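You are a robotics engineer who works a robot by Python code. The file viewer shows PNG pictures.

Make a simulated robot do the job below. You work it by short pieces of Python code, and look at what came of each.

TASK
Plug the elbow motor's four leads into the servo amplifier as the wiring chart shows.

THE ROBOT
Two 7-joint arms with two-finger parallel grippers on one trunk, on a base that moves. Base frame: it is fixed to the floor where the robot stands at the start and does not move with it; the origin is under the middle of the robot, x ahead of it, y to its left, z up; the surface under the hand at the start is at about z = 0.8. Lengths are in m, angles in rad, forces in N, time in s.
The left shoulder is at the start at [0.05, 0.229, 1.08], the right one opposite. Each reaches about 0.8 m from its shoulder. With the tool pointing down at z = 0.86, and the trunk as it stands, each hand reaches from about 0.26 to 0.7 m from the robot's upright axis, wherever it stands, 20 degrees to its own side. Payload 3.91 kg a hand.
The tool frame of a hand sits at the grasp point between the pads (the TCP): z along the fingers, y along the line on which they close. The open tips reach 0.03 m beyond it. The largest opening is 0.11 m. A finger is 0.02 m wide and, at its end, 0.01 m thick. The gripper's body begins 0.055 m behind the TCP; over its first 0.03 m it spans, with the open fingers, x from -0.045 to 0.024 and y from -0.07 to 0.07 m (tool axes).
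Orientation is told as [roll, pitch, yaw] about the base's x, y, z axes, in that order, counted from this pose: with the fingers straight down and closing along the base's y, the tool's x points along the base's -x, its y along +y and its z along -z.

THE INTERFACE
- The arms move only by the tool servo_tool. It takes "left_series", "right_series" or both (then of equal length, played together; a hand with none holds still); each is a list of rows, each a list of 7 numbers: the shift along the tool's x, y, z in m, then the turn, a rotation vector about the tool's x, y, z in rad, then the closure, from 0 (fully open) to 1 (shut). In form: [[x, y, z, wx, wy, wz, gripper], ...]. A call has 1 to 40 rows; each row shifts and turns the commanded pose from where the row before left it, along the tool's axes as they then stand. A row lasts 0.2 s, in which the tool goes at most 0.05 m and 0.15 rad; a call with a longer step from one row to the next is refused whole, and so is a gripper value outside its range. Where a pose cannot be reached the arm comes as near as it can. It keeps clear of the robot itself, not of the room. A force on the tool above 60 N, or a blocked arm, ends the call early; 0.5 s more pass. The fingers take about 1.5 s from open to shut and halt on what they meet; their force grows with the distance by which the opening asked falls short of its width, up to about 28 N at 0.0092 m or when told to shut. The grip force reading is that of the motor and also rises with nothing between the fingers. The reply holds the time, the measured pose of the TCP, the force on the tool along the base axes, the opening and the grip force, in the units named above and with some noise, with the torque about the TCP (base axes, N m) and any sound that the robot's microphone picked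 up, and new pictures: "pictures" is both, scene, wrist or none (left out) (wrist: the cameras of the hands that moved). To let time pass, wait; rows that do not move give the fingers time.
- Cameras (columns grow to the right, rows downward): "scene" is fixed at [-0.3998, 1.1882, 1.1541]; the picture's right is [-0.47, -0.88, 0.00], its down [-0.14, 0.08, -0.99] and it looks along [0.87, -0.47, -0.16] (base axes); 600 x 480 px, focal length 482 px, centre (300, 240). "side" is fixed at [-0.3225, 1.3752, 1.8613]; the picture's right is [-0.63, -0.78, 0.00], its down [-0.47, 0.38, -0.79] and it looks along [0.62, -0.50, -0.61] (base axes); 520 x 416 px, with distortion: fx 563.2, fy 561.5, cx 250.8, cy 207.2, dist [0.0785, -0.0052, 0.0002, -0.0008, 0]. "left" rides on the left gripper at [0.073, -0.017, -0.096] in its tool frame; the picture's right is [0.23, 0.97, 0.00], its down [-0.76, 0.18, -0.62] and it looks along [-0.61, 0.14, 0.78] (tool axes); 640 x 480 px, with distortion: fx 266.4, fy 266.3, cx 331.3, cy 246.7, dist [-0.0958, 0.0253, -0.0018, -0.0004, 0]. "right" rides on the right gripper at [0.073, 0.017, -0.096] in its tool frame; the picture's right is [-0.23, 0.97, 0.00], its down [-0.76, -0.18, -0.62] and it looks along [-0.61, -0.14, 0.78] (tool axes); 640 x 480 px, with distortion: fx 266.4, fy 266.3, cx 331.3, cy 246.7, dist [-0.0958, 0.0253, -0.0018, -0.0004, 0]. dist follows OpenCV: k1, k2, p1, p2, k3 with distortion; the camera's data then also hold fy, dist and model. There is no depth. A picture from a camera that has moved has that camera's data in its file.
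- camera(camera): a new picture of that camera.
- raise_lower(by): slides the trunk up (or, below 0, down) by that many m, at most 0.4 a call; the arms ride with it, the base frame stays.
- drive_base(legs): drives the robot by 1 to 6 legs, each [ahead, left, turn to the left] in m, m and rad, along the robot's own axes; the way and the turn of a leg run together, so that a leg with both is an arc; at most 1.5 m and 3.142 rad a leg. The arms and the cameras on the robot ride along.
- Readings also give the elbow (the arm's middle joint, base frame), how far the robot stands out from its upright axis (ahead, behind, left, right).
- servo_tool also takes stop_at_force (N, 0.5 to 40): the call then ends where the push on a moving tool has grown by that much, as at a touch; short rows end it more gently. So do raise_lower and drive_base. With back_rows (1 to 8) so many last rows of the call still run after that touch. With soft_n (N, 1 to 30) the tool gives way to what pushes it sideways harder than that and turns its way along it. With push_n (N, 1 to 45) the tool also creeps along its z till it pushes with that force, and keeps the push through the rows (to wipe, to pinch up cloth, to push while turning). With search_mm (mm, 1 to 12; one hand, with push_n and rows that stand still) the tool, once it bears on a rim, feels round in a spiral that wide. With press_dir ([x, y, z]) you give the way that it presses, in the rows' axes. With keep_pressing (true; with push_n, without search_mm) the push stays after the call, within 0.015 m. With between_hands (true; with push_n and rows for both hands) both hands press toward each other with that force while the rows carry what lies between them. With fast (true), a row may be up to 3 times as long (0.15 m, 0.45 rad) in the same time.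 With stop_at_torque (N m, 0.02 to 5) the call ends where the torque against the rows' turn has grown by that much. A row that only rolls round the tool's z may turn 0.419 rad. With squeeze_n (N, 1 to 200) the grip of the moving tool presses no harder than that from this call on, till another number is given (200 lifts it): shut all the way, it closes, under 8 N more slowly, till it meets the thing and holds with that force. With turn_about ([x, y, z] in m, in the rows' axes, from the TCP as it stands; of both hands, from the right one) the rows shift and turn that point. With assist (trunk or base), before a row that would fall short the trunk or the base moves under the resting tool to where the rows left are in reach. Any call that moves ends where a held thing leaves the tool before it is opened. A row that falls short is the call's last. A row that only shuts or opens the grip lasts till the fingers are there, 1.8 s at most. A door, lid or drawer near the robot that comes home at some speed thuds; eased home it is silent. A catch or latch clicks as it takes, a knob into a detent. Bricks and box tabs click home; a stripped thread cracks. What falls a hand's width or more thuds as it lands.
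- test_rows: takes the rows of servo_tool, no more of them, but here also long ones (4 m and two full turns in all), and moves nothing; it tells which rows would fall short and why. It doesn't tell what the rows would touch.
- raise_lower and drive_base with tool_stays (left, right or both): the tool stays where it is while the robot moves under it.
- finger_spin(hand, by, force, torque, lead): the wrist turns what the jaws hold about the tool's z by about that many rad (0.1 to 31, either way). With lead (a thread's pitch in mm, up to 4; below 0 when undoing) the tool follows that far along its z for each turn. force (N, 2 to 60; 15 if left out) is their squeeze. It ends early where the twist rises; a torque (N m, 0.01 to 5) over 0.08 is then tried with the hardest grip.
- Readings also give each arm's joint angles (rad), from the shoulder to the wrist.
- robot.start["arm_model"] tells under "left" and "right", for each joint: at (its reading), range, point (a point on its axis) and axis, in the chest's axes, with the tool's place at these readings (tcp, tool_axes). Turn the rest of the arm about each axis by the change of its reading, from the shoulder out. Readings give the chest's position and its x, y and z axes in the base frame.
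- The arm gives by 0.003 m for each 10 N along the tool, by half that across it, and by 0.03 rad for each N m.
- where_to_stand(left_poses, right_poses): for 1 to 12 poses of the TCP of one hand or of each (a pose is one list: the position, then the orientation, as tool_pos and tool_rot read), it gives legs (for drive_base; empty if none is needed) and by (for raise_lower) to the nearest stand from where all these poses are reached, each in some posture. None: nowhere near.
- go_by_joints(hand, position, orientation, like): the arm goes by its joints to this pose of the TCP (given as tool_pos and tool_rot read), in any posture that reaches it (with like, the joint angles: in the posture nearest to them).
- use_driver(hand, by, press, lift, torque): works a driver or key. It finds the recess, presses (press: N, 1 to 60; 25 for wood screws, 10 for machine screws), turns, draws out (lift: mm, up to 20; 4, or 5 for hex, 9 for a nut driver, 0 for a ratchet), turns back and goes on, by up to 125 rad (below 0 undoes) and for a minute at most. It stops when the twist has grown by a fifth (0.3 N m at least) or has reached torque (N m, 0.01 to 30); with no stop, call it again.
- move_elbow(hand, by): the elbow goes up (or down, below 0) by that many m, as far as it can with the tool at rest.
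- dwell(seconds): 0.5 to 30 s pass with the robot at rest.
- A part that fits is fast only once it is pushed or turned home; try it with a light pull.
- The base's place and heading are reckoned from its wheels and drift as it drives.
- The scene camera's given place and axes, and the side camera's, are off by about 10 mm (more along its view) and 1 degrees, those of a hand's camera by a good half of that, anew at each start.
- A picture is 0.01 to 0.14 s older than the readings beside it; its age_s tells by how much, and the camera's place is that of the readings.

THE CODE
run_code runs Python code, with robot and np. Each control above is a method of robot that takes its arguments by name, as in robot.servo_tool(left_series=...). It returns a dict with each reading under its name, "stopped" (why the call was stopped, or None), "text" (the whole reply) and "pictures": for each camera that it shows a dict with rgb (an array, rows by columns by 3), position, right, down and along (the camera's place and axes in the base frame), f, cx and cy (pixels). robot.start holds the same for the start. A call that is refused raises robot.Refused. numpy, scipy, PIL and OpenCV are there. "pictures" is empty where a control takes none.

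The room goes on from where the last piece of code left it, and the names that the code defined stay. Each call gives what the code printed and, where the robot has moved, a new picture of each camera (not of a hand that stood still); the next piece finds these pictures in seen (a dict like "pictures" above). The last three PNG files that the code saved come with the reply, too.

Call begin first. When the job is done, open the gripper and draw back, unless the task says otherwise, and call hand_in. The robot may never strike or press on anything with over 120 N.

Request:
begin()

```text
The code runs in /workdir/runs/start0.
time_s: 0.0
left_tool_pos: [0.3553, 0.4051, 1.1579]
left_tool_rot: [-0.002, -0.001, 0.002]
left_ft_force: [-0.5, -0.3, -0.8]
left_torque: [0.02, 0.0, 0.02]
left_grip_width: 0.1103
left_finger_force: 0.0
left_joint angles: [-0.007, 2.229, 0.337, 1.655, 2.271, -1.773, 0.278]
left_elbow: [0.0679, 0.4682, 1.2735]
right_tool_pos: [0.4144, 0.0333, 1.0885]
right_tool_rot: [0.001, -0.002, 0.0]
right_ft_force: [-0.3, 0.2, 0.2]
right_torque: [-0.01, -0.01, 0.03]
right_grip_width: 0.1101
right_finger_force: 0.1
right_joint angles: [1.85, 0.094, -1.279, 1.407, -1.335, 1.918, -1.747]
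right_elbow: [0.3483, -0.2385, 1.1715]
trunk travel left (down, up): [-0.3, 0.203]
robot x, y, heading: [-0.0025, 0.0009, 0.004]
stands out: [0.46, 0.295, 0.54, 0.303]
chest position: [-0.0001, -0.0014, 1.0801]
chest axes: [[1.0, 0.0, 0.0], [0.0, 1.0, 0.0], [0.0, 0.0, 1.0]]
at 0 s; pictures: scene, right, left, side
```

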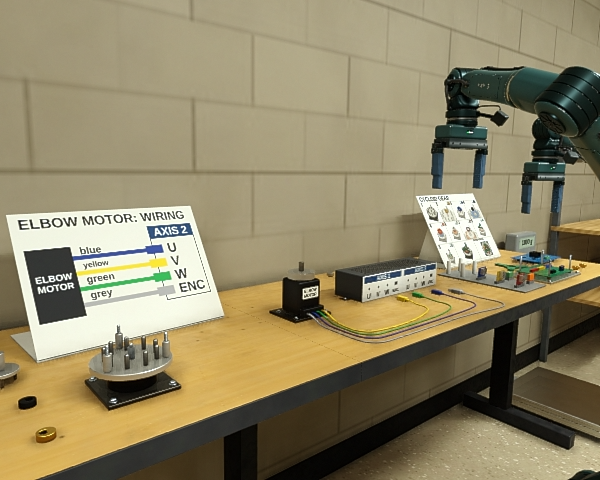

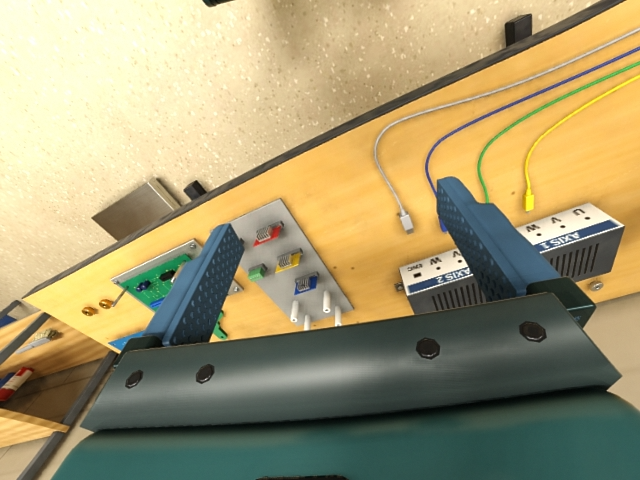

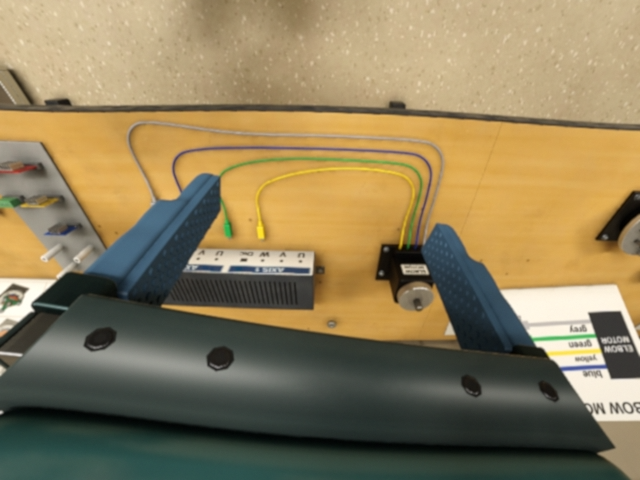

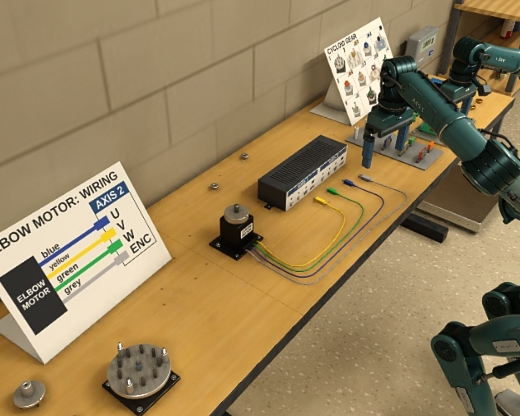

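```python
import numpy as np, cv2, os
from PIL import Image
print(robot.start.keys())
for k,p in robot.start['pictures'].items():
    print(k,{a:(b if a!='rgb' else b.shape) for a,b in p.items()})
print(robot.start['arm_model'])
def crop(p,box,s=4,name='c.png'):
    im=Image.fromarray(p['rgb']).crop(box)
    im=im.resize((im.width*s,im.height*s),Image.BICUBIC); im.save(name)
P=robot.start['pictures']
crop(P['scene'],(250,230,550,360),4,'a.png')
crop(P['side'],(190,110,440,300),4,'b.png')
crop(P['right'],(360,100,640,330),4,'c.png')
```

```text
dict_keys(['stopped', 'text', 'time_s', 'left_tool_pos', 'left_tool_rot', 'left_ft_force', 'left_torque', 'left_grip_width', 'left_finger_force', 'left_joint angles', 'left_elbow', 'right_tool_pos', 'right_tool_rot', 'right_ft_force', 'right_torque', 'right_grip_width', 'right_finger_force', 'right_joint angles', 'right_elbow', 'trunk travel left (down, up)', 'robot x, y, heading', 'stands out', 'chest position', 'chest axes', 'pictures', 'arm_model'])
scene {'position': array([-0.3998,  1.1882,  1.1541]), 'right': array([-0.4717, -0.8818,  0.    ]), 'down': array([-0.1412,  0.0755, -0.9871]), 'along': array([ 0.8704, -0.4656, -0.1602]), 'f': 482.0, 'cx': 300.0, 'cy': 240.0, 'age_s': 0.043, 'rgb': (480, 600, 3)}
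right {'position': array([0.343 , 0.0509, 1.184 ]), 'right': array([0.2273, 0.9738, 0.0037]), 'down': array([ 0.76  , -0.1798,  0.6245]), 'along': array([ 0.6089, -0.1392, -0.7809]), 'f': 266.4, 'cx': 331.3, 'cy': 246.7, 'fy': 266.3, 'dist': array([-0.0958,  0.0253, -0.0018, -0.0004,  0.    ]), 'model': 'radial', 'age_s': 0.039, 'rgb': (480, 640, 3)}
left {'position': array([0.2832, 0.3882, 1.253 ]), 'right': array([-2.273e-01,  9.738e-01,  3.000e-04]), 'down': array([0.7608, 0.1774, 0.6244]), 'along': array([ 0.608 ,  0.1421, -0.7811]), 'f': 266.4, 'cx': 331.3, 'cy': 246.7, 'fy': 266.3, 'dist': array([-0.0958,  0.0253, -0.0018, -0.0004,  0.    ]), 'model': 'radial', 'age_s': 0.047, 'rgb': (480, 640, 3)}
side {'position': array([-0.3225,  1.3752,  1.8613]), 'right': array([-0.6294, -0.7771,  0.    ]), 'down': array([-0.4717,  0.3821, -0.7947]), 'along': array([ 0.6175, -0.5002, -0.607 ]), 'f': 563.2, 'cx': 250.8, 'cy': 207.2, 'fy': 561.5, 'dist': array([ 0.0785, -0.0052,  0.0002, -0.0008,  0.    ]), 'model': 'radial', 'age_s': 0.038, 'rgb': (416, 520, 3)}
{'left': {'at': [-0.00768, 2.22896, 0.3365, 1.65475, 2.27015, -1.77273, 0.27821], 'range': [[-1.15192, 2.96706], [-0.40143, 2.56563], [-2.56563, 2.56563], [0.03491, 2.51327], [-2.86234, 2.86234], [-2.00713, 2.00713], [-3.00197, 3.00197]], 'point': [[0.05, 0.1646, 0.0], [0.05, 0.229, 0.0], [0.0504, 0.3026, 0.0569], [0.0704, 0.4702, 0.1947], [0.1625, 0.4599, 0.2267], [0.3547, 0.4054, 0.2679], [0.3548, 0.4054, 0.2129]], 'axis': [[0.0, -1.0, 0.0], [1.0, 0.0, -0.0076], [-0.0047, -0.7911, -0.6117], [0.3245, 0.5774, -0.7492], [-0.9422, 0.2676, -0.2018], [-0.2731, -0.962, -0.0005], [-0.0014, -0.0001, 1.0]], 'slides': [False, False, False, False, False, False, False], 'tcp': [0.355, 0.4054, 0.0779], 'tool_axes': [[-1.0, -0.0015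, -0.0014], [-0.0015, 1.0, 0.0001], [0.0014, 0.0001, -1.0]]}, 'right': {'at': [1.84987, 0.09442, -1.27968, 1.40639, -1.3343, 1.91794, -1.74655], 'range': [[-1.15192, 2.96706], [-0.40143, 2.56563], [-2.56563, 2.56563], [0.03491, 2.51327], [-2.86234, 2.86234], [-2.00713, 2.00713], [-3.00197, 3.00197]], 'point': [[0.05, -0.1646, 0.0], [0.05, -0.229, 0.0], [0.139, -0.2378, 0.0255], [0.3468, -0.2392, 0.0911], [0.3814, -0.1553, 0.1283], [0.4149, 0.0335, 0.198], [0.415, 0.0335, 0.143]], 'axis': [[0.0, -1.0, 0.0], [0.2755, 0.0, -0.9613], [0.957, -0.0943, 0.2743], [-0.29, -0.2858, 0.9134], [0.1642, 0.9254, 0.3417], [-0.9845, 0.1751, -0.0013], [0.0015, 0.0013, -1.0]], 'slides': [False, False, False, False, False, False, False], 'tcp': [0.4152, 0.0337, 0.008], 'tool_axes': [[-1.0, 0.0002, -0.0015], [0.0002, 1.0, 0.0013], [0.0015, 0.0013, -1.0]]}}
at 0 s; pictures: a.png, b.png, c.png
```

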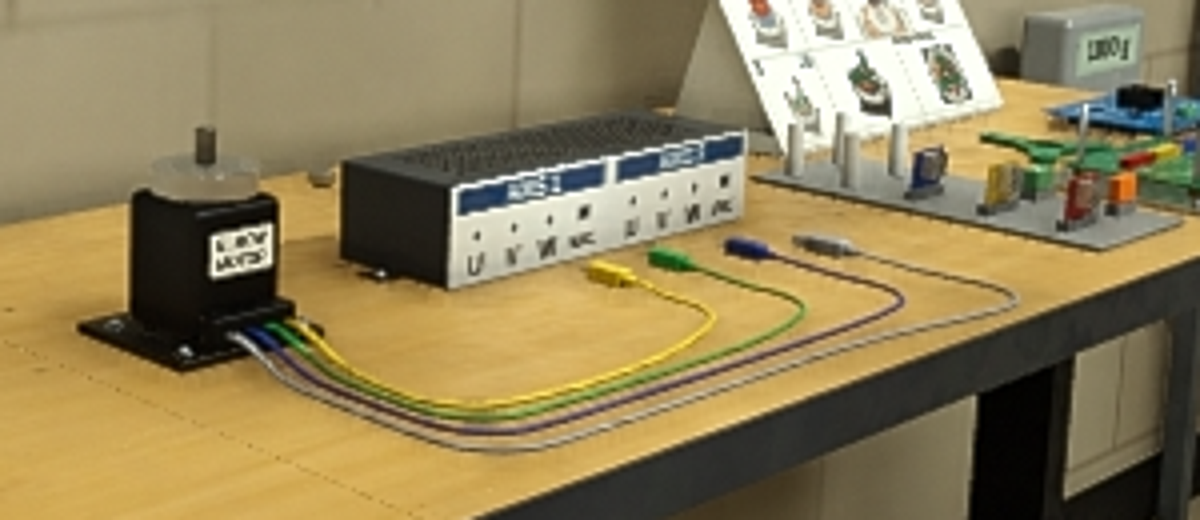

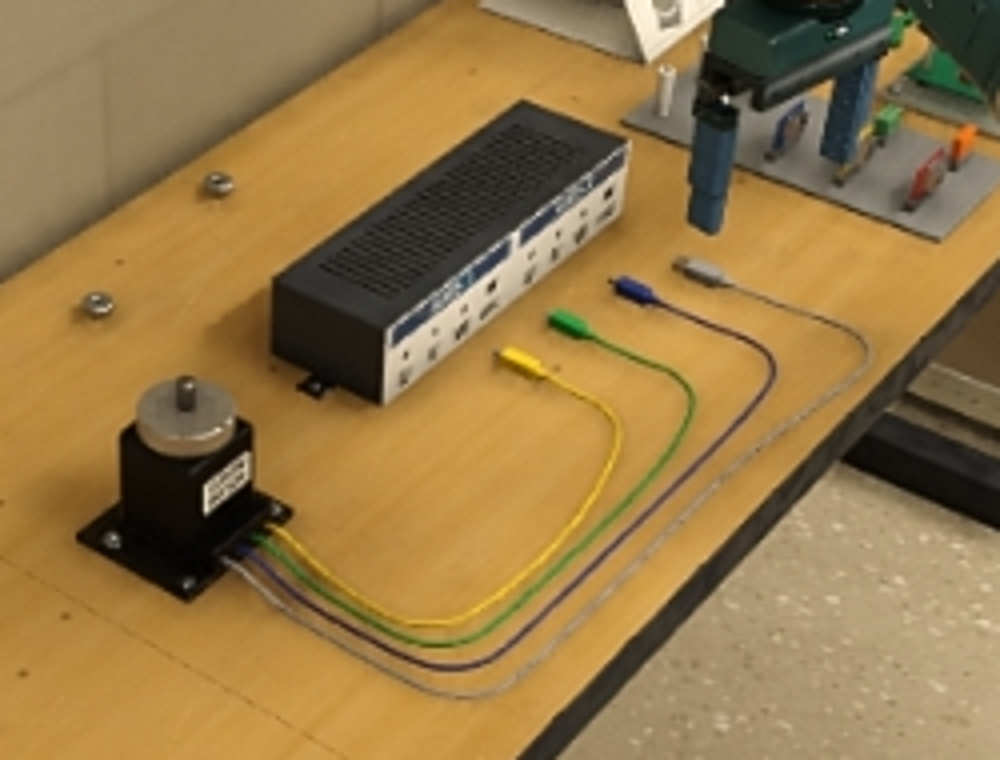

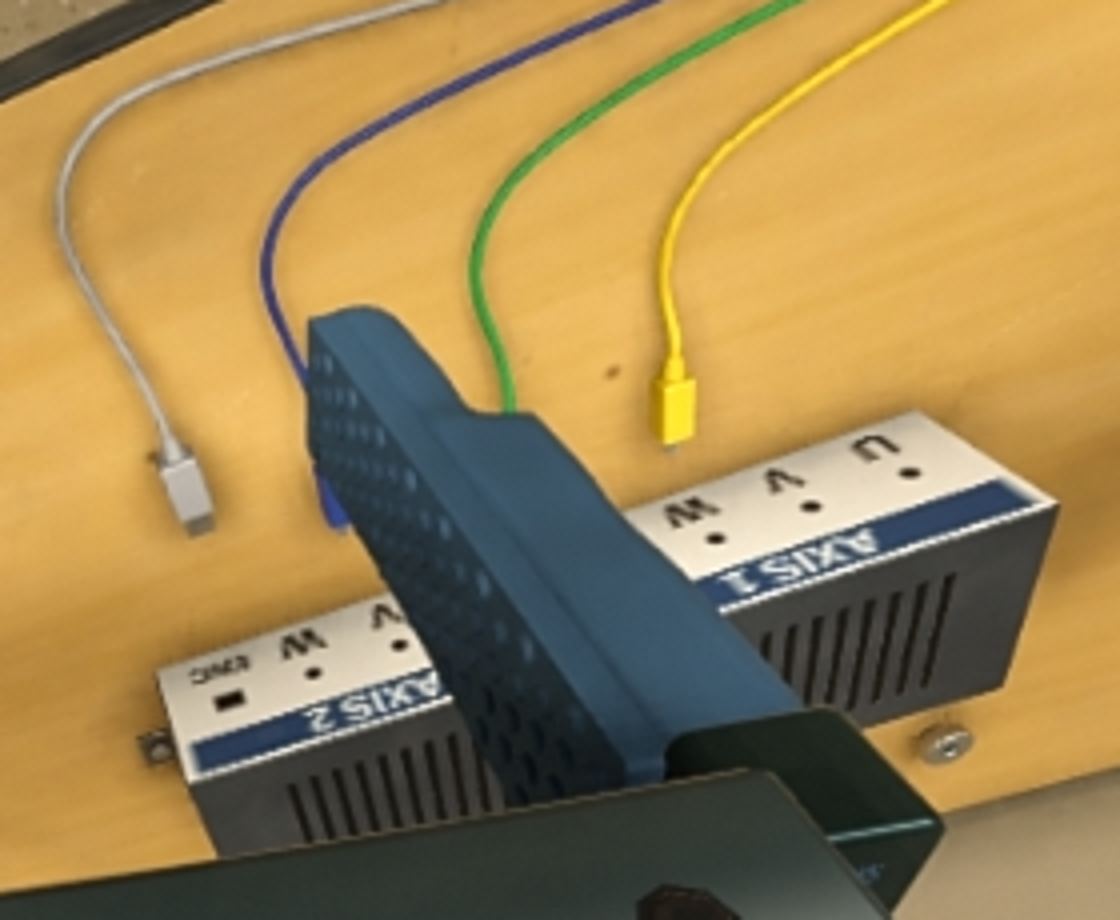

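```python
from scipy.spatial.transform import Rotation as Rot
R0=np.diag([-1.,1,-1])
def rpy2R(r): return Rot.from_euler('xyz',r).as_matrix()@R0
def R2rpy(R): return Rot.from_matrix(R@R0.T).as_euler('xyz')
def Kd(p):
    K=np.array([[p['f'],0,p['cx']],[0,p.get('fy',p['f']),p['cy']],[0,0,1.]])
    return K,np.array(p.get('dist',np.zeros(5)),float)
def camR(p):
    M=np.array([p['right'],p['down'],p['along']],float).T
    U,S,Vt=np.linalg.svd(M); return U@Vt
def ray(p,uv):
    K,d=Kd(p)
    n=cv2.undistortPointsIter(np.array([[uv]],float),K,d,None,None,(3,100,1e-9))[0,0]
    v=camR(p)@np.array([n[0],n[1],1]); return np.array(p['position'],float),v/np.linalg.norm(v)
def onplane(p,uv,z=0.8,n=(0,0,1)):
    o,v=ray(p,uv); n=np.array(n,float); return o+v*(z-o@n)/(v@n)
def proj(p,X):
    K,d=Kd(p); X=np.atleast_2d(np.array(X,float))
    Xc=(X-p['position'])@camR(p)
    return cv2.projectPoints(Xc,np.zeros(3),np.zeros(3),K,d)[0][:,0].squeeze()
def tri(obs):
    A=np.zeros((3,3));b=np.zeros(3)
    for p,uv in obs:
        o,v=ray(p,uv); M=np.eye(3)-np.outer(v,v); A+=M;b+=M@o
    X=np.linalg.solve(A,b)
    return X,[np.round(proj(p,X)-uv,1) for p,uv in obs]
np.set_printoptions(precision=4,suppress=True,linewidth=150)
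pr=P['right'];pl=P['left']
def c2(u,v): return (360+u/4,100+v/4)
print('yellow',tri([(pr,c2(675,410)),(pl,(261,232))]))
print('amp top-left',tri([(pr,c2(1057,505)),(pl,(313,277))]))
print('amp bot-left',tri([(pr,c2(917,410)),(pl,(313,251))]))
for n,uv in dict(y=c2(675,410),grey=c2(187,485),blue=c2(333,510),br=c2(160,670),bl=c2(917,410)).items(): print(n,onplane(pr,uv,0.805))
for n,uv in dict(y=(261,232),g=(228,230),motor=(410,248),e1=(200,108),e2=(500,116)).items(): print(n,onplane(pl,uv,0.805))
```

```text
yellow (array([0.6149, 0.321 , 0.8182]), [array([0.2, 0.9]), array([ 0.1, -0.8])])
amp top-left (array([0.6488, 0.4376, 0.8818]), [array([0.8, 2.7]), array([ 0.3, -2.1])])
amp bot-left (array([0.642 , 0.4324, 0.8147]), [array([0.3, 1.2]), array([ 0.2, -1. ])])
y [0.6228 0.33   0.805 ]
grey [0.614  0.1214 0.805 ]
blue [0.6419 0.1843 0.805 ]
br [0.7205 0.1026 0.805 ]
bl [0.6471 0.441  0.805 ]
y [0.6271 0.3188 0.805 ]
g [0.6375 0.2506 0.805 ]
motor [0.5966 0.6377 0.805 ]
e1 [0.4078 0.206  0.805 ]
e2 [0.3083 0.6733 0.805 ]
at 0 s; pictures: none, as the robot has not moved
```

```python
r=robot.drive_base(legs=[[0,0,0.205],[0.09,0,0]],stop_at_force=10)
print(r['text'])
```

```text
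time_s: 4.5
left_tool_pos: [0.3508, 0.4874, 1.1588]
left_tool_rot: [0.001, -0.004, 0.207]
left_ft_force: [0.7, 0.3, 0.2]
left_torque: [0.01, 0.0, -0.03]
left_grip_width: 0.1103
left_finger_force: 0.1
left_joint angles: [-0.007, 2.229, 0.337, 1.655, 2.271, -1.773, 0.278]
left_elbow: [0.0627, 0.4918, 1.2744]
right_tool_pos: [0.485, 0.1354, 1.0879]
right_tool_rot: [0.003, -0.002, 0.207]
right_ft_force: [0.1, 0.2, 0.1]
right_torque: [0.0, -0.02, 0.01]
right_grip_width: 0.1101
right_finger_force: 0.0
right_joint angles: [1.85, 0.094, -1.279, 1.407, -1.333, 1.918, -1.747]
right_elbow: [0.4763, -0.1429, 1.1711]
trunk travel left (down, up): [-0.3, 0.203]
robot x, y, heading: [0.0849, 0.0194, 0.201]
stands out: [0.46, 0.295, 0.54, 0.303]
chest position: [0.0853, 0.0195, 1.0809]
chest axes: [[0.9789, 0.2043, 0.0003], [-0.2043, 0.9789, 0.0], [-0.0003, -0.0001, 1.0]]
at 4 s; pictures: scene, right, left, side
```

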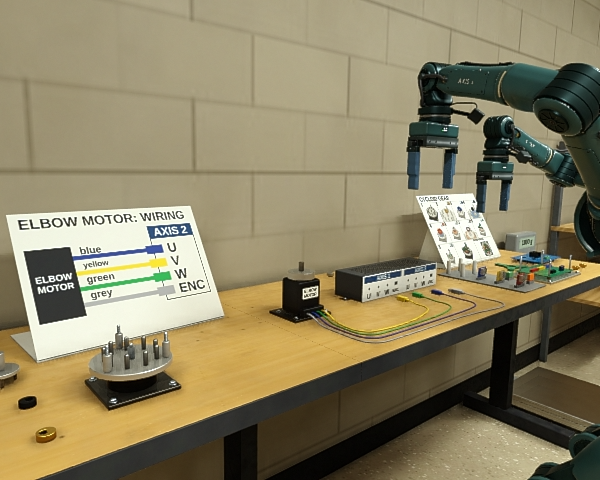

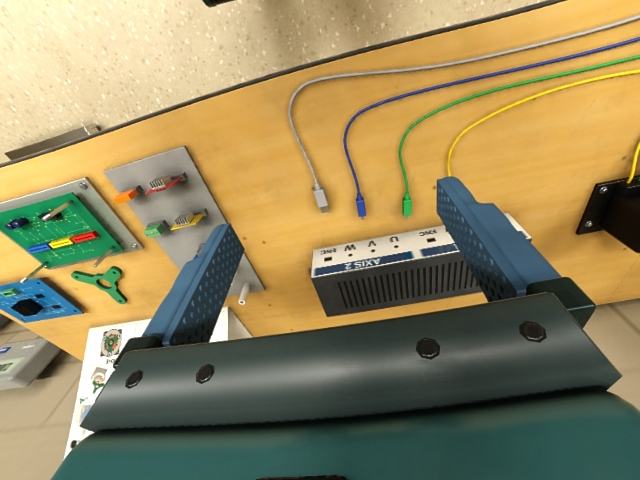

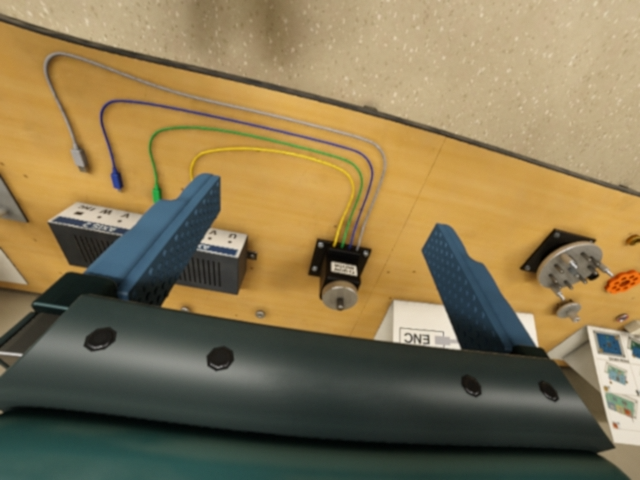

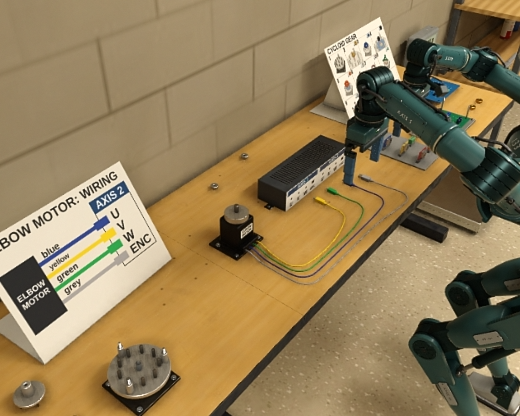

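```python
last=r
G={'left':0.0,'right':0.0}
views=[]
def pose(h,rr=None):
    rr=rr or last
    return np.array(rr[h+'_tool_pos']),rpy2R(rr[h+'_tool_rot'])
def rows_to(p0,Ra,p1,Rb,g,step=0.03,astep=0.1):
    rv=Rot.from_matrix(Ra.T@Rb).as_rotvec()
    n=int(max(1,np.ceil(np.linalg.norm(p1-p0)/step),np.ceil(np.linalg.norm(rv)/astep)))
    rows=[];Rc=Ra
    for i in range(n):
        rows.append(list(Rc.T@(p1-p0)/n)+list(rv/n)+[g]); Rc=Rc@Rot.from_rotvec(rv/n).as_matrix()
    return [[float(x) for x in q] for q in rows]
def brief(h,rr=None):
    rr=rr or last
    print(h,'t',rr['time_s'],'pos',rr[h+'_tool_pos'],'rot',rr[h+'_tool_rot'],'F',rr[h+'_ft_force'],'T',rr[h+'_torque'],'w',rr[h+'_grip_width'],'ff',rr[h+'_finger_force'],'stop',rr['stopped'])
def servo(h,rows,**kw):
    global last
    last=robot.servo_tool(**{h+'_series':rows},**kw); return last
def mv(h,p=None,rpy=None,g=None,step=0.03,astep=0.1,hold=0,**kw):
    p0,Ra=pose(h)
    if g is not None: G[h]=g
    rows=rows_to(p0,Ra,p0 if p is None else np.array(p,float),Ra if rpy is None else rpy2R(rpy),G[h],step,astep)
    rows+=[[0,0,0,0,0,0,G[h]]]*hold
    servo(h,rows,**kw); brief(h); return last
def snap(h='right',name=None):
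    global last
    rr=robot.camera(camera=h); p=rr['pictures'][h]
    p['rr']={k:v for k,v in rr.items() if k!='pictures'}
    if name: Image.fromarray(p['rgb']).save(name)
    return p
print(robot.camera(camera='right')['text'])
YAW=0.205
mv('right',[0.56,0.16,0.97],[0,0,YAW])
v=snap(); views.append(v)
crop(v,(160,60,560,360),3,'a.png')
```

```text
taken
right t 5.9 pos [0.5634, 0.1616, 0.9685] rot [0.003, -0.001, 0.208] F [1.0, -0.8, 0.5] T [-0.01, -0.06, -0.02] w 0.1101 ff 0.0 stop None
at 6 s; pictures: scene, right, side, a.png
```

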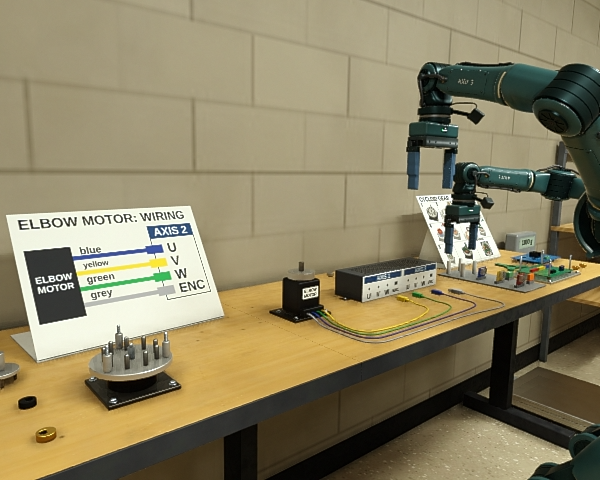

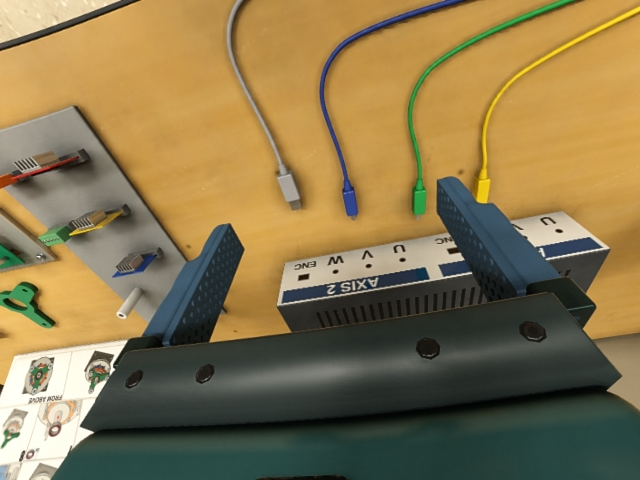

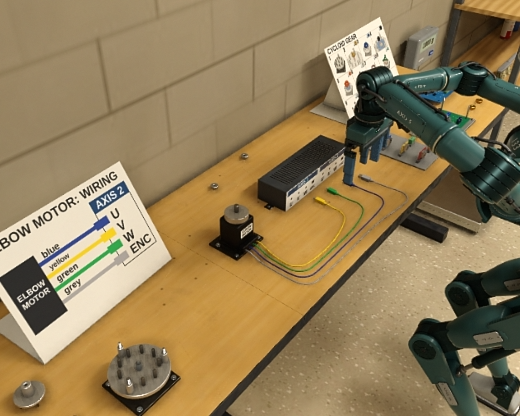

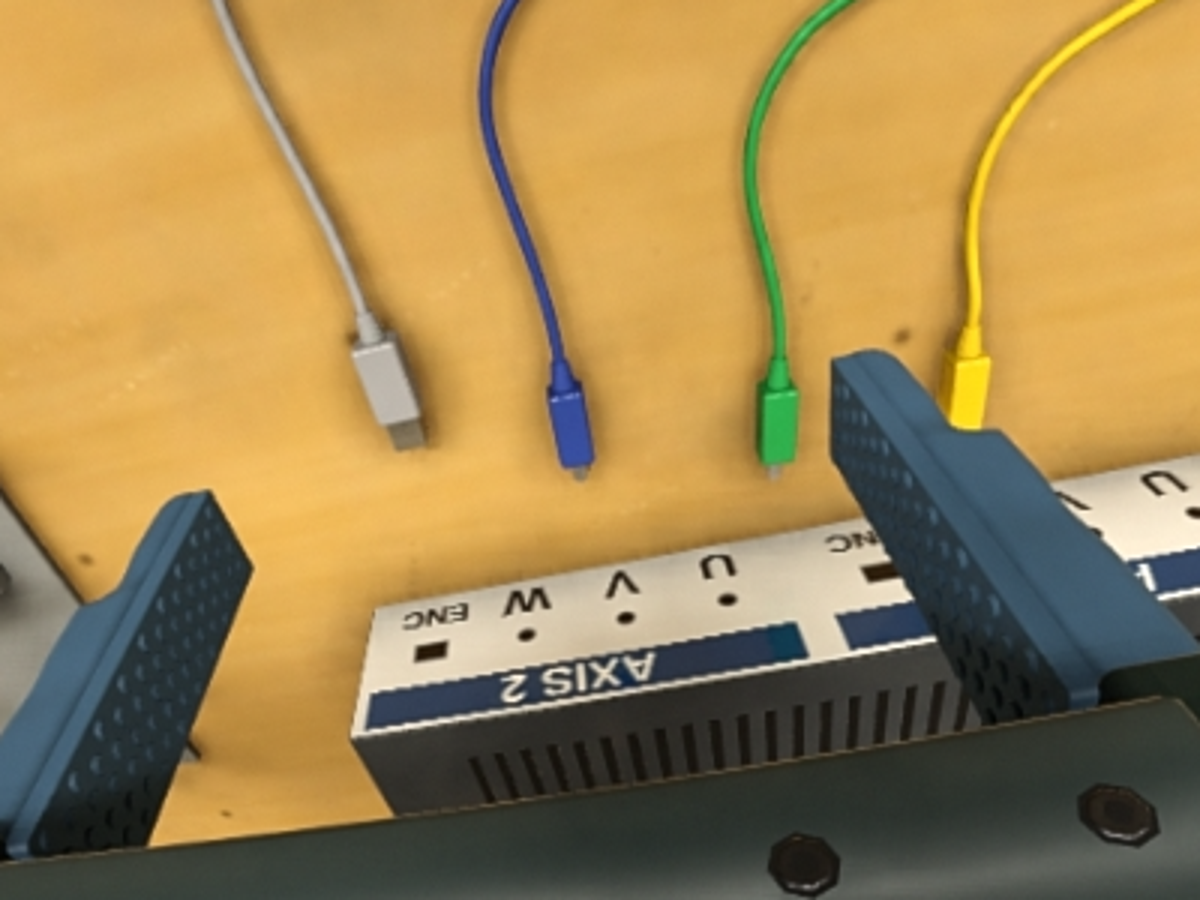

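```python
def settle(h,n=2):
    servo(h,[[0,0,0,0,0,0,G[h]]]*n)
def view(h='right',n=3):
    ps=[];Rs=[]
    for i in range(n):
        settle(h,1); p,R=pose(h); ps.append(p);Rs.append(R)
    v=snap(h)
    v['tp']=np.mean(ps,0); v['tR']=Rot.from_matrix(Rs).mean().as_matrix(); v['ps']=np.array(ps)
    return v
views=[]
v=view(n=6); views.append(v); print(v['ps'], v['position'], v['tR'].T@(v['position']-v['tp']))
print(v['rr'])
for p,o in [([0.62,0.19,0.90],[0,0,YAW]),([0.60,0.26,0.92],[0,0,YAW-0.4]),([0.62,0.12,0.92],[0,0,YAW+0.45]),([0.61,0.19,0.91],[0,-0.4,YAW]),([0.56,0.19,0.88],[0,0,YAW]),([0.60,0.19,0.93],[0.3,-0.1,YAW]),([0.60,0.19,0.93],[-0.3,-0.1,YAW]),([0.64,0.19,0.95],[0,0.15,YAW])]:
    mv('right',p,o,hold=2); v=view(); views.append(v); print('   ',v['tp'],R2rpy(v['tR']), v['tR'].T@(v['position']-v['tp']))
def sheet(vs,name,nc=3):
    ims=[v['rgb'] for v in vs]
    while len(ims)%nc: ims.append(np.zeros_like(ims[0]))
    Image.fromarray(np.vstack([np.hstack(ims[i:i+nc]) for i in range(0,len(ims),nc)])).save(name)
sheet(views,'a.png')
```

```text
[[0.5635 0.1613 0.9684]
 [0.5634 0.1613 0.9687]
 [0.5634 0.1612 0.9688]
 [0.5634 0.1612 0.9688]
 [0.5635 0.1612 0.9688]
 [0.5634 0.1612 0.9688]] [0.4875 0.1642 1.0647] [ 0.0735  0.0188 -0.0961]
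{'stopped': None, 'text': 'taken', 'taken': ''}
right t 8.9 pos [0.615, 0.1883, 0.901] rot [-0.002, 0.002, 0.206] F [-0.8, 0.1, -0.1] T [0.03, -0.03, 0.01] w 0.1101 ff 0.1 stop None
    [0.6159 0.1897 0.9016] [0.    0.    0.203] [ 0.0726  0.0179 -0.0954]
right t 11.4 pos [0.6039, 0.2403, 0.9131] rot [-0.003, -0.001, -0.096] F [0.5, -0.7, 0.4] T [0.02, -0.01, 0.0] w 0.1101 ff 0.1 stop None
    [0.6041 0.2402 0.9131] [-0.001  -0.0017 -0.096 ] [ 0.074   0.0177 -0.0971]
right t 14.3 pos [0.6203, 0.1206, 0.9212] rot [-0.004, 0.0, 0.651] F [0.3, -0.4, -0.3] T [0.0, 0.0, 0.03] w 0.1101 ff 0.0 stop None
    [0.6204 0.1206 0.9212] [-0.004  0.001  0.653] [ 0.0722  0.0175 -0.0962]
right t 16.9 pos [0.6091, 0.1903, 0.9113] rot [0.004, -0.4, 0.207] F [-0.5, 0.5, -0.5] T [-0.01, 0.01, 0.03] w 0.1101 ff 0.0 stop None
    [0.6089 0.1903 0.9112] [ 0.004 -0.4    0.208] [ 0.0723  0.0176 -0.0965]
right t 19.4 pos [0.5588, 0.1895, 0.8815] rot [0.001, 0.0, 0.203] F [0.3, 0.4, 0.2] T [0.01, 0.01, 0.0] w 0.1101 ff 0.0 stop None
    [0.5592 0.1893 0.8817] [ 0.001  -0.0013  0.203 ] [ 0.0726  0.0158 -0.0942]
right t 21.6 pos [0.6, 0.1891, 0.9278] rot [0.3, -0.098, 0.201] F [0.3, -0.2, 0.0] T [-0.01, -0.02, -0.01] w 0.1101 ff 0.1 stop None
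    [0.5997 0.1891 0.9275] [ 0.3   -0.098  0.201] [ 0.0729  0.0177 -0.0963]
right t 24.2 pos [0.6017, 0.1909, 0.931] rot [-0.305, -0.096, 0.204] F [0.4, -0.3, -0.1] T [0.02, -0.01, -0.01] w 0.1101 ff 0.1 stop None
    [0.6017 0.1911 0.931 ] [-0.3013 -0.099   0.204 ] [ 0.074   0.0173 -0.0961]
right t 26.8 pos [0.6262, 0.1901, 0.9441] rot [-0.099, 0.067, 0.2] F [0.4, -0.2, -0.1] T [-0.01, 0.03, 0.0] w 0.1101 ff 0.0 stop None
    [0.6259 0.1894 0.9426] [-0.1007  0.067   0.199 ] [ 0.0717  0.0167 -0.0971]
at 28 s; pictures: scene, right, side, a.png
```

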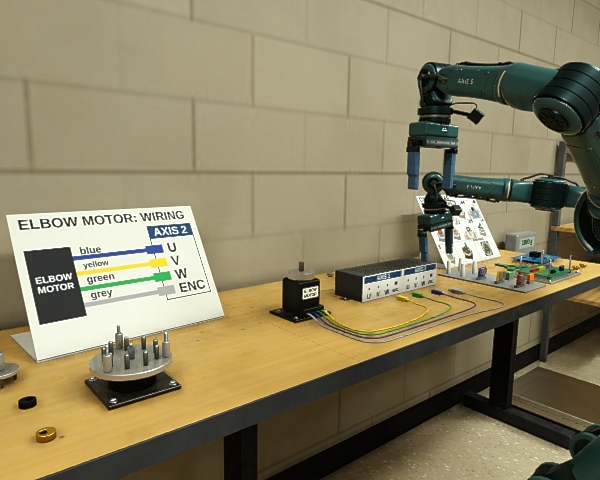

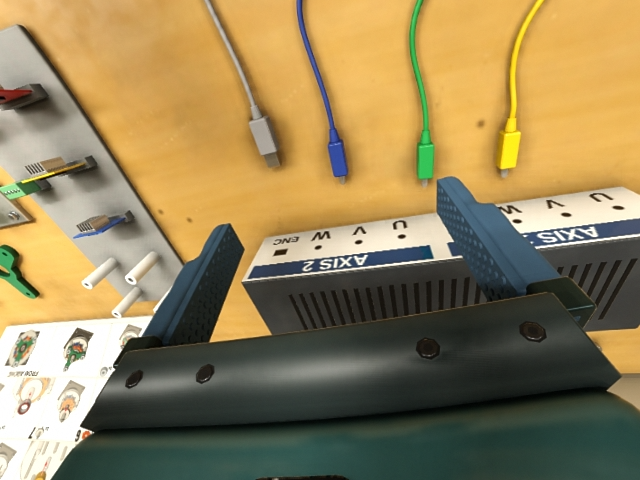

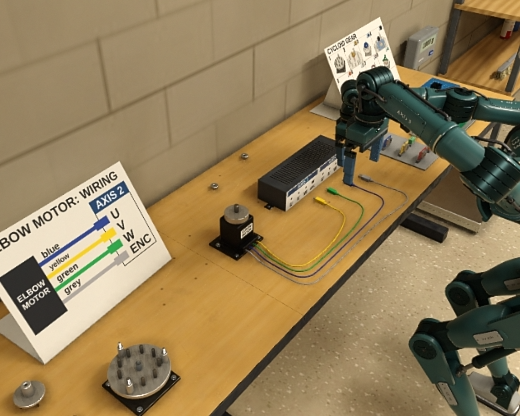

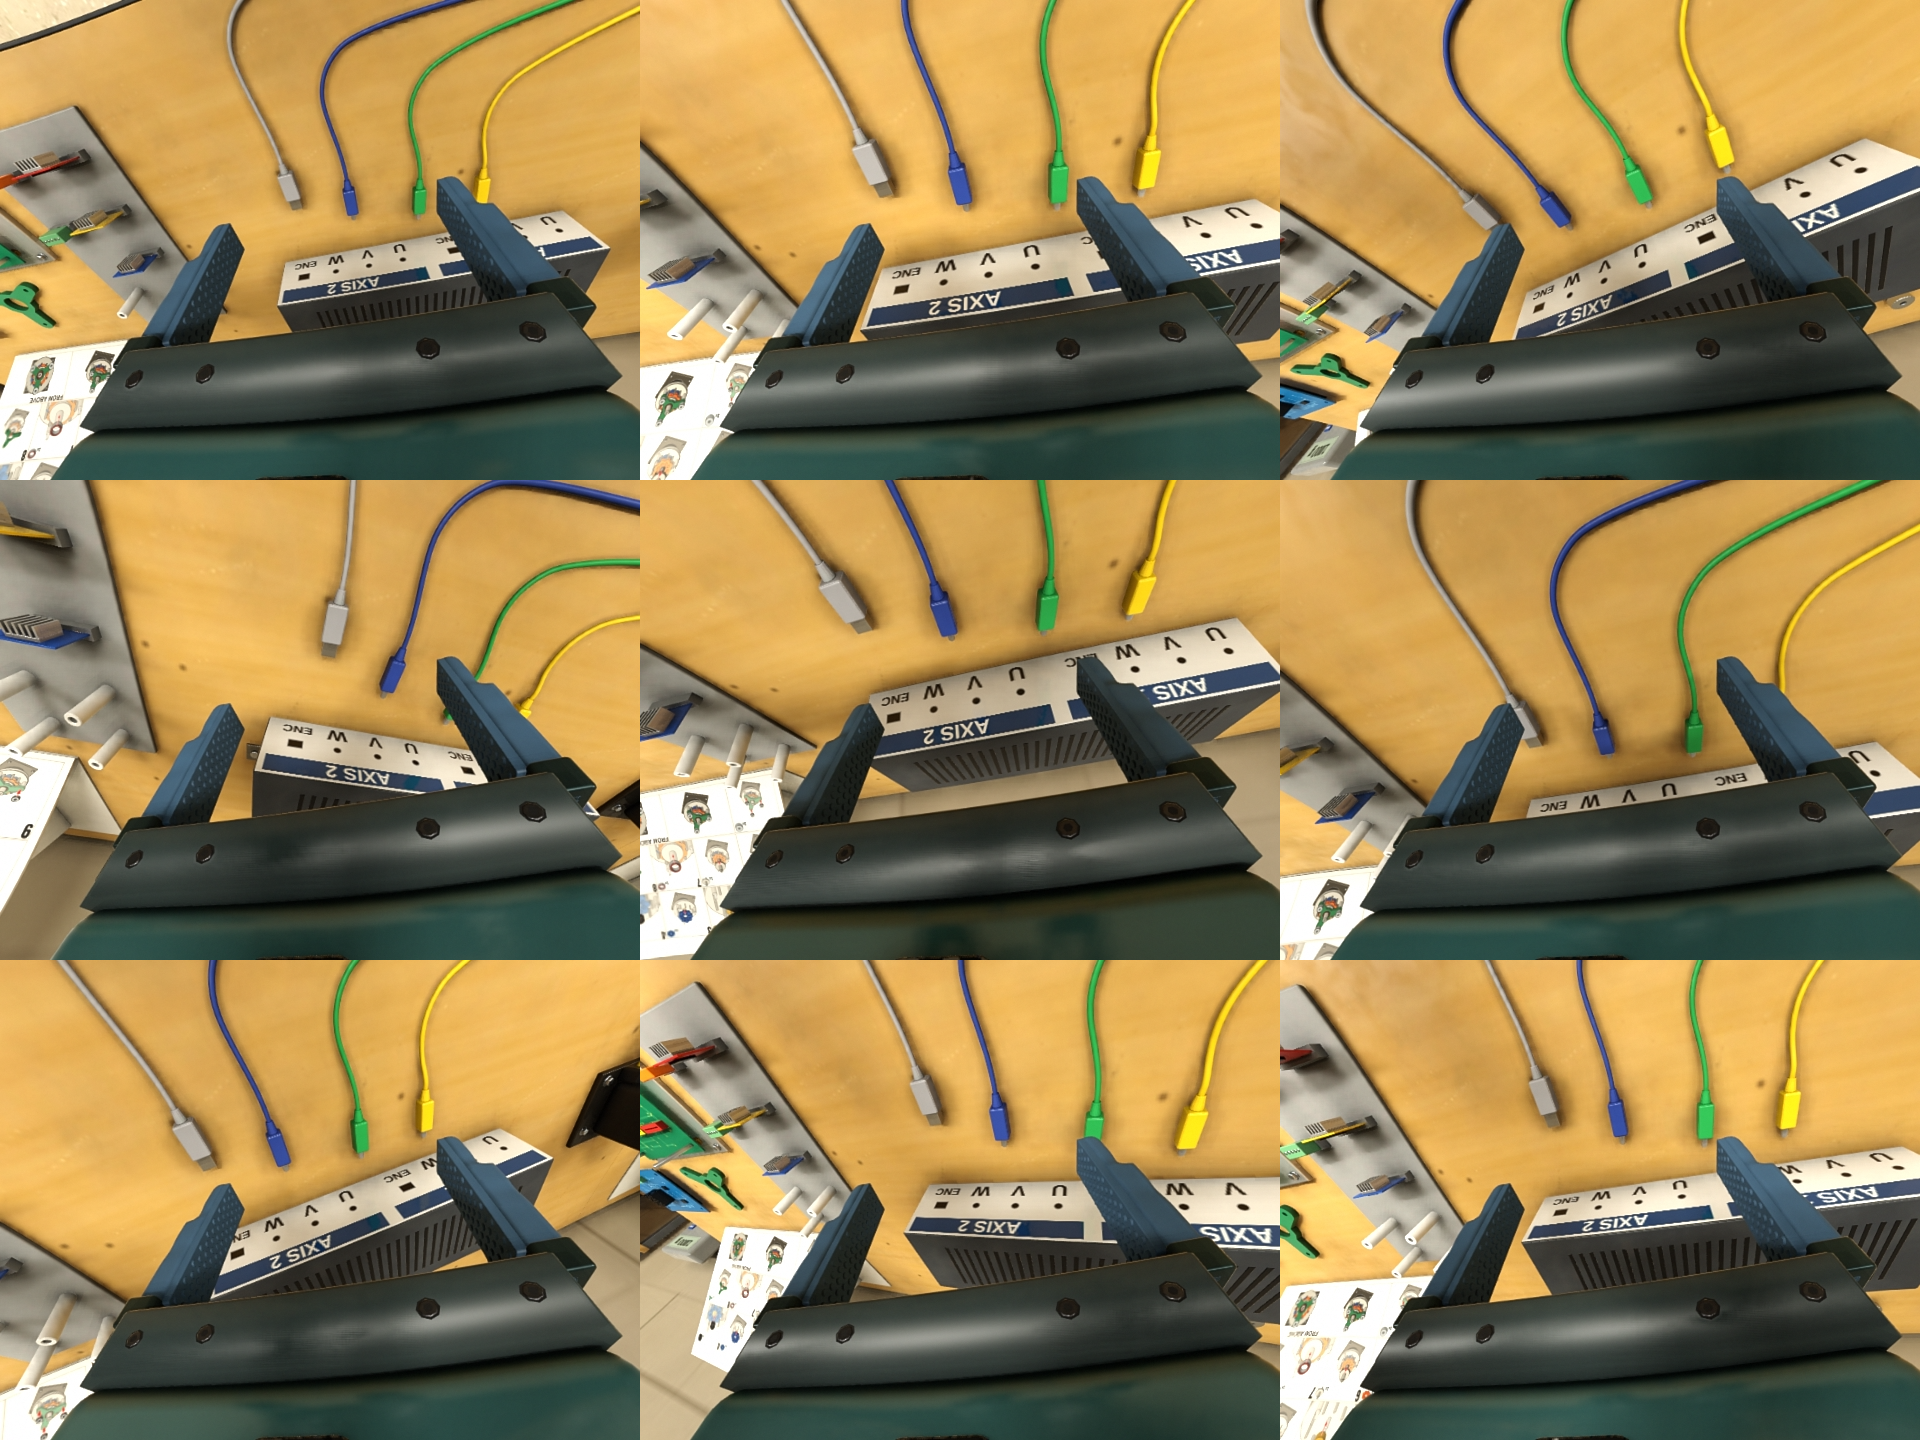

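```python
print(last['text'])
from scipy.optimize import least_squares
# rough picks (sheet coords)
picks={
'U':{0:(402,260),1:(1035,267),2:(1642,265),3:(414,763),4:(1020,692),6:(352,1209),7:(1059,1205),8:(1681,1197)},
'V':{0:(368,266),1:(988,275),2:(1605,281),3:(377,757),4:(976,701),6:(315,1223),7:(1018,1205),8:(1640,1202)},
'W':{0:(335,272),1:(944,282),2:(1570,295),3:(337,750),4:(934,710),6:(276,1238),7:(980,1205),8:(1599,1208)},
'E':{0:(303,277),1:(902,289),2:(1539,308),3:(295,743),4:(893,718),6:(237,1253),7:(942,1205),8:(1561,1213)},
'U1':{0:(558,231),1:(1256,226),2:(1861,170),4:(1228,651),5:(1875,773),6:(503,1148),8:(1898,1168)},
'V1':{1:(1205,235),2:(1806,194),4:(1182,660),7:(1243,1207),8:(1846,1174)},
'k1':{0:(461,172),1:(1115,143),2:(1681,130),4:(1114,563),6:(401,1097),7:(1145,1096),8:(1761,1083)},
'k2':{0:(188,246),1:(758,254),3:(182,666),4:(774,689),6:(109,1245),7:(838,1182),8:(1469,1180)},
'k3':{1:(722,246),3:(146,644),4:(746,677),6:(66,1245),7:(814,1173),8:(1442,1171)},
}
def blob(v,uv,rad=6,thr=0.5):
    g=cv2.cvtColor(v['rgb'],cv2.COLOR_RGB2GRAY).astype(float)
    u0,v0=int(round(uv[0])),int(round(uv[1]))
    w=g[v0-rad:v0+rad+1,u0-rad:u0+rad+1]
    c=w[rad-2:rad+3,rad-2:rad+3]; lo=c.min(); hi=np.percentile(w,75)
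    iy,ix=np.unravel_index(c.argmin(),c.shape)
    m=(w<lo+(hi-lo)*thr).astype(np.uint8)
    n,l=cv2.connectedComponents(m,connectivity=4); m=(l==l[iy+rad-2,ix+rad-2]).astype(np.uint8)
    m=cv2.dilate(m,np.ones((3,3),np.uint8))
    wt=np.clip((hi-w)/(hi-lo),0,1)*m
    yy,xx=np.mgrid[:w.shape[0],:w.shape[1]]
    return np.array([(wt*xx).sum()/wt.sum()+u0-rad,(wt*yy).sum()/wt.sum()+v0-rad])
obs=[]
for k,d in picks.items():
    for i,(u,w) in d.items():
        uv=(u-640*(i%3),w-480*(i//3))
        obs.append((k,i,blob(views[i],uv,10 if k=='E' else 7)))
# nominal mount
Tc0=np.array([0.073,0.017,-0.096]); Rc0=Rot.from_matrix([v['tR'].T@camR(v) for v in views]).mean().as_matrix()
print(Rc0.T, np.mean([v['tR'].T@(v['position']-v['tp']) for v in views],0))
names=list(picks)
X0=np.array([tri([(views[i],uv) for k,i,uv in obs if k==n])[0] for n in names])
def mk(v,Tc,Rc,tp=None,tR=None):
    tp=v['tp'] if tp is None else tp; tR=v['tR'] if tR is None else tR
    q=dict(v); M=tR@Rc; q.update(position=tp+tR@Tc,right=M[:,0],down=M[:,1],along=M[:,2]); return q
nv=len(views)
def unpack(x):
    Tc=Tc0+x[:3]; Rc=Rot.from_rotvec(x[3:6]).as_matrix()@Rc0
    d=x[6:6+6*nv].reshape(nv,6); X=x[6+6*nv:].reshape(-1,3)
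    cams=[mk(v,Tc,Rc,v['tp']+d[i,:3],Rot.from_rotvec(d[i,3:]).as_matrix()@v['tR']) for i,v in enumerate(views)]
    return Tc,Rc,d,X,cams
def res(x):
    Tc,Rc,d,X,cams=unpack(x)
    e=[(proj(cams[i],X[names.index(k)])-uv)/0.3 for k,i,uv in obs]
    return np.concatenate([np.ravel(e),x[:3]/0.004,x[3:6]/0.012,(d[:,:3]/0.0005).ravel(),(d[:,3:]/0.002).ravel()])
s=least_squares(res,np.concatenate([np.zeros(6+6*nv),X0.ravel()]),loss='soft_l1',x_scale=0.001)
Tc,Rc,d,X,cams=unpack(s.x)
cov=np.linalg.inv(s.jac.T@s.jac); sd=np.sqrt(np.diag(cov))
print(Tc,s.x[:6],sd[:6]); print(d)
for n,x,e in zip(names,X,sd[6+6*nv:].reshape(-1,3)): print(n,x,e)
print('rms px',np.sqrt(np.mean((s.fun[:2*len(obs)]*0.3)**2)),np.abs(s.fun[:2*len(obs)]*0.3).max())
```

```text
time_s: 28.3
left_tool_pos: [0.3511, 0.4875, 1.1587]
left_tool_rot: [0.001, -0.004, 0.207]
left_ft_force: [0.0, 0.3, -0.3]
left_mean force: [0.18, 0.07, -0.16]
left_torque: [0.01, 0.02, 0.03]
left_grip_width: 0.1103
left_finger_force: 0.0
left_joint angles: [-0.007, 2.225, 0.333, 1.662, 2.267, -1.768, 0.281]
left_elbow: [0.0612, 0.4927, 1.2766]
right_tool_pos: [0.626, 0.1894, 0.9426]
right_tool_rot: [-0.102, 0.067, 0.199]
right_ft_force: [-0.2, 0.1, -0.1]
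right_mean force: [0.19, 0.12, -0.08]
right_torque: [-0.02, 0.01, 0.03]
right_grip_width: 0.1101
right_finger_force: 0.0
right_joint angles: [1.655, -0.407, -1.506, 0.236, -1.621, 1.766, -2.499]
right_elbow: [0.4228, -0.0027, 1.1072]
right joints allow a turn about the tool's z of: [5.411, -0.524]
trunk travel left (down, up): [-0.3, 0.203]
robot x, y, heading: [0.0851, 0.0194, 0.201]
stands out: [0.626, 0.295, 0.541, 0.296]
chest position: [0.0867, 0.0189, 1.0822]
chest axes: [[0.9789, 0.2042, 0.0], [-0.2042, 0.9789, 0.0], [0.0, 0.0, 1.0]]
[[-0.2267  0.974   0.0004]
 [-0.7625 -0.1773 -0.6223]
 [-0.606  -0.1414  0.7828]] [ 0.0729  0.0175 -0.0961]
[ 0.0722  0.0184 -0.0931] [-0.0008  0.0014  0.0029  0.0021  0.0022  0.0032] [0.0019 0.002  0.0014 0.005  0.0044 0.0061]
[[ 0.0003  0.0001 -0.0003  0.0005 -0.0001  0.0008]
 [ 0.0001 -0.0006 -0.0014  0.0076  0.0001  0.003 ]
 [-0.0009 -0.      0.0005 -0.0004 -0.0001  0.0011]
 [ 0.0001 -0.0001  0.0001  0.     -0.0003  0.    ]
 [ 0.      0.0005  0.0005 -0.0026  0.0001 -0.0007]
 [ 0.0002 -0.0004 -0.0003 -0.0013  0.0002 -0.0013]
 [-0.0001  0.0001  0.0005 -0.0014 -0.0001 -0.0016]
 [-0.0006 -0.0002 -0.0008  0.0071  0.0014 -0.0001]
 [ 0.0003  0.0009  0.0003 -0.     -0.0008 -0.0014]]
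U [0.688  0.24   0.8361] [0.0012 0.0014 0.0015]
V [0.696  0.202  0.8361] [0.0011 0.0014 0.0015]
W [0.704  0.164  0.8362] [0.0011 0.0014 0.0016]
E [0.7122 0.126  0.8361] [0.0012 0.0014 0.0017]
U1 [0.6521 0.4109 0.8354] [0.0018 0.0022 0.002 ]
V1 [0.6601 0.3727 0.8358] [0.0016 0.002  0.0019]
k1 [0.5992 0.2972 0.8007] [0.0016 0.0018 0.0018]
k2 [0.6974 0.0115 0.805 ] [0.0018 0.002  0.0028]
k3 [ 0.688  -0.0215  0.8048] [0.0021 0.0023 0.0029]
rms px 6.202445672252212 32.95364654884983
at 28 s; pictures: none, as the robot has not moved
```

```python
e=s.fun[:2*len(obs)].reshape(-1,2)*0.3
for (k,i,uv),q in zip(obs,e):
    if np.abs(q).max()>0.7: print(k,i,uv,q)
obs=[o for o,q in zip(obs,e) if np.abs(q).max()<3]
s=least_squares(res,s.x,loss='soft_l1',x_scale=0.001)
Tc,Rc,d,X,cams=unpack(s.x)
cov=np.linalg.inv(s.jac.T@s.jac); sd=np.sqrt(np.diag(cov))
print(Tc,s.x[:6],sd[:6]); print(d)
for n,x,e in zip(names,X,sd[6+6*nv:].reshape(-1,3)): print(n,x,e)
print('rms px',np.sqrt(np.mean((s.fun[:2*len(obs)]*0.3)**2)),np.abs(s.fun[:2*len(obs)]*0.3).max())
print(robot.where_to_stand(right_poses=[[0.68,0.24,0.865,0,0,YAW],[0.70,0.125,0.865,0,0,YAW],[0.61,0.32,0.832,0,0,YAW+0.2],[0.61,0.12,0.832,0,0,YAW+0.2]])['text'])
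```

```text
W 1 [303.2157 281.8976] [-0.4062  0.7643]
W 7 [335.7794 244.9522] [-0.2445  0.7172]
E 1 [261.0994 288.8747] [-0.8301  1.0119]
E 4 [253.2144 237.2582] [ 0.4671 -0.7838]
E 7 [300.771  244.6561] [-0.3491  0.9298]
k1 7 [501.5804 139.042 ] [20.1909 -2.5426]
k2 0 [188.4038 246.1816] [26.5286  5.5271]
k2 1 [115.3081 257.273 ] [32.9536 -1.0888]
k2 7 [195.687 225.913] [ 21.8101 -21.9962]
k3 1 [ 80.8122 249.5864] [31.8067 -0.4454]
k3 4 [105.7968 200.1631] [-11.61     6.8384]
k3 7 [173.8908 209.109 ] [ 17.9342 -14.2996]
[ 0.0738  0.0185 -0.0932] [ 0.0008  0.0015  0.0028 -0.0002 -0.0018  0.0069] [0.0016 0.0016 0.0013 0.0044 0.0037 0.005 ]
[[-0.0001  0.0001 -0.0002 -0.0001  0.0007 -0.0002]
 [-0.0004 -0.0001  0.     -0.0004  0.0004  0.001 ]
 [-0.0006 -0.0001  0.0005 -0.0007 -0.      0.0006]
 [-0.     -0.0001  0.0001 -0.0001 -0.0001 -0.0001]
 [ 0.0005  0.0001  0.0001  0.0004 -0.0004 -0.0004]
 [ 0.0002 -0.0004 -0.0003 -0.0014  0.0003 -0.0013]
 [ 0.0002  0.      0.0003  0.0006 -0.0007 -0.0006]
 [-0.0005  0.0001 -0.0002  0.0001  0.0009  0.0002]
 [ 0.0006  0.0005 -0.0002  0.0019 -0.0006  0.0002]]
U [0.6877 0.2398 0.8364] [0.001  0.0011 0.0014]
V [0.6957 0.2017 0.8363] [0.001  0.0011 0.0014]
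W [0.7036 0.1636 0.8363] [0.001  0.0011 0.0015]
E [0.7116 0.1254 0.8362] [0.001  0.0012 0.0015]
U1 [0.6521 0.4108 0.8364] [0.0015 0.0018 0.0018]
V1 [0.6599 0.3726 0.8366] [0.0014 0.0016 0.0017]
k1 [0.599  0.2976 0.8007] [0.0013 0.0015 0.0016]
k2 [0.6988 0.0095 0.801 ] [0.0014 0.0018 0.0022]
k3 [ 0.6887 -0.0239  0.8011] [0.0017 0.0021 0.0025]
rms px 0.04499588151050142 0.12204784825462411
legs: [[0.15, 0.15, 0.0]]
by: 0.0
at 28 s; pictures: scene, side
```

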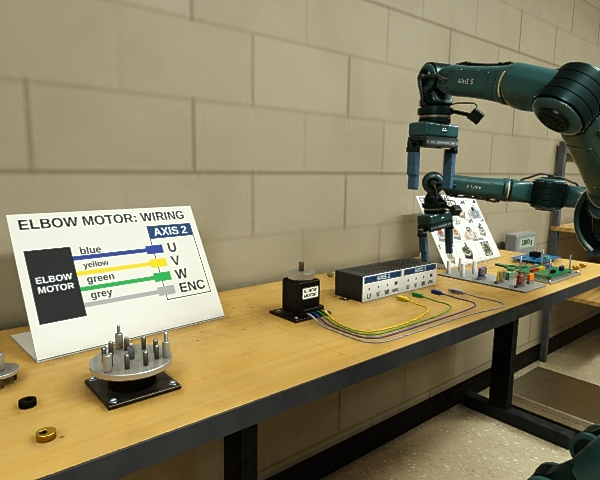

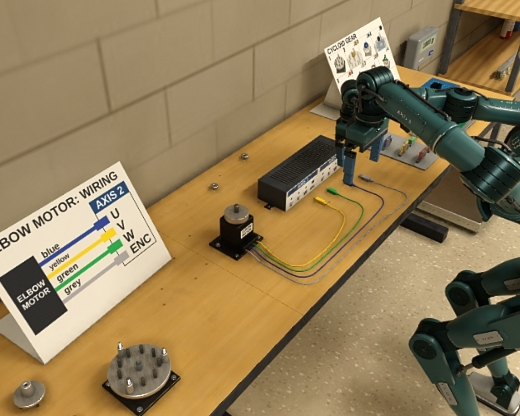

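```python
mv('right',[0.58,0.0,0.98],[0,0,YAW],hold=1)
last=robot.drive_base(legs=[[0,0.22,0],[0.06,0,0]],stop_at_force=10)
print(last['text'])
```

```text
right t 30.6 pos [0.581, -0.0007, 0.9799] rot [0.002, -0.002, 0.203] F [0.3, 0.3, 0.3] T [-0.03, -0.02, -0.01] w 0.1101 ff 0.1 stop None
time_s: 37.0
left_tool_pos: [0.3637, 0.726, 1.1587]
left_tool_rot: [0.001, -0.002, 0.207]
left_ft_force: [-0.5, 0.0, 0.3]
left_torque: [0.02, 0.02, 0.03]
left_grip_width: 0.1103
left_finger_force: 0.0
left_joint angles: [-0.007, 2.222, 0.332, 1.667, 2.264, -1.765, 0.283]
left_elbow: [0.0717, 0.7284, 1.2782]
right_tool_pos: [0.5943, 0.2381, 0.9794]
right_tool_rot: [0.002, -0.001, 0.203]
right_ft_force: [-0.4, 0.0, 0.6]
right_torque: [0.01, 0.04, 0.01]
right_grip_width: 0.1101
right_finger_force: 0.0
right_joint angles: [1.66, 0.536, -1.422, 1.604, -1.487, 1.758, -2.058]
right_elbow: [0.4934, -0.0382, 1.1127]
trunk travel left (down, up): [-0.304, 0.199]
robot x, y, heading: [0.1007, 0.2549, 0.204]
stands out: [0.527, 0.295, 0.542, 0.435]
chest position: [0.0992, 0.2556, 1.0852]
chest axes: [[0.9789, 0.2041, -0.0005], [-0.2041, 0.9789, 0.0], [0.0004, 0.0001, 1.0]]
at 37 s; pictures: scene, right, left, side
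```

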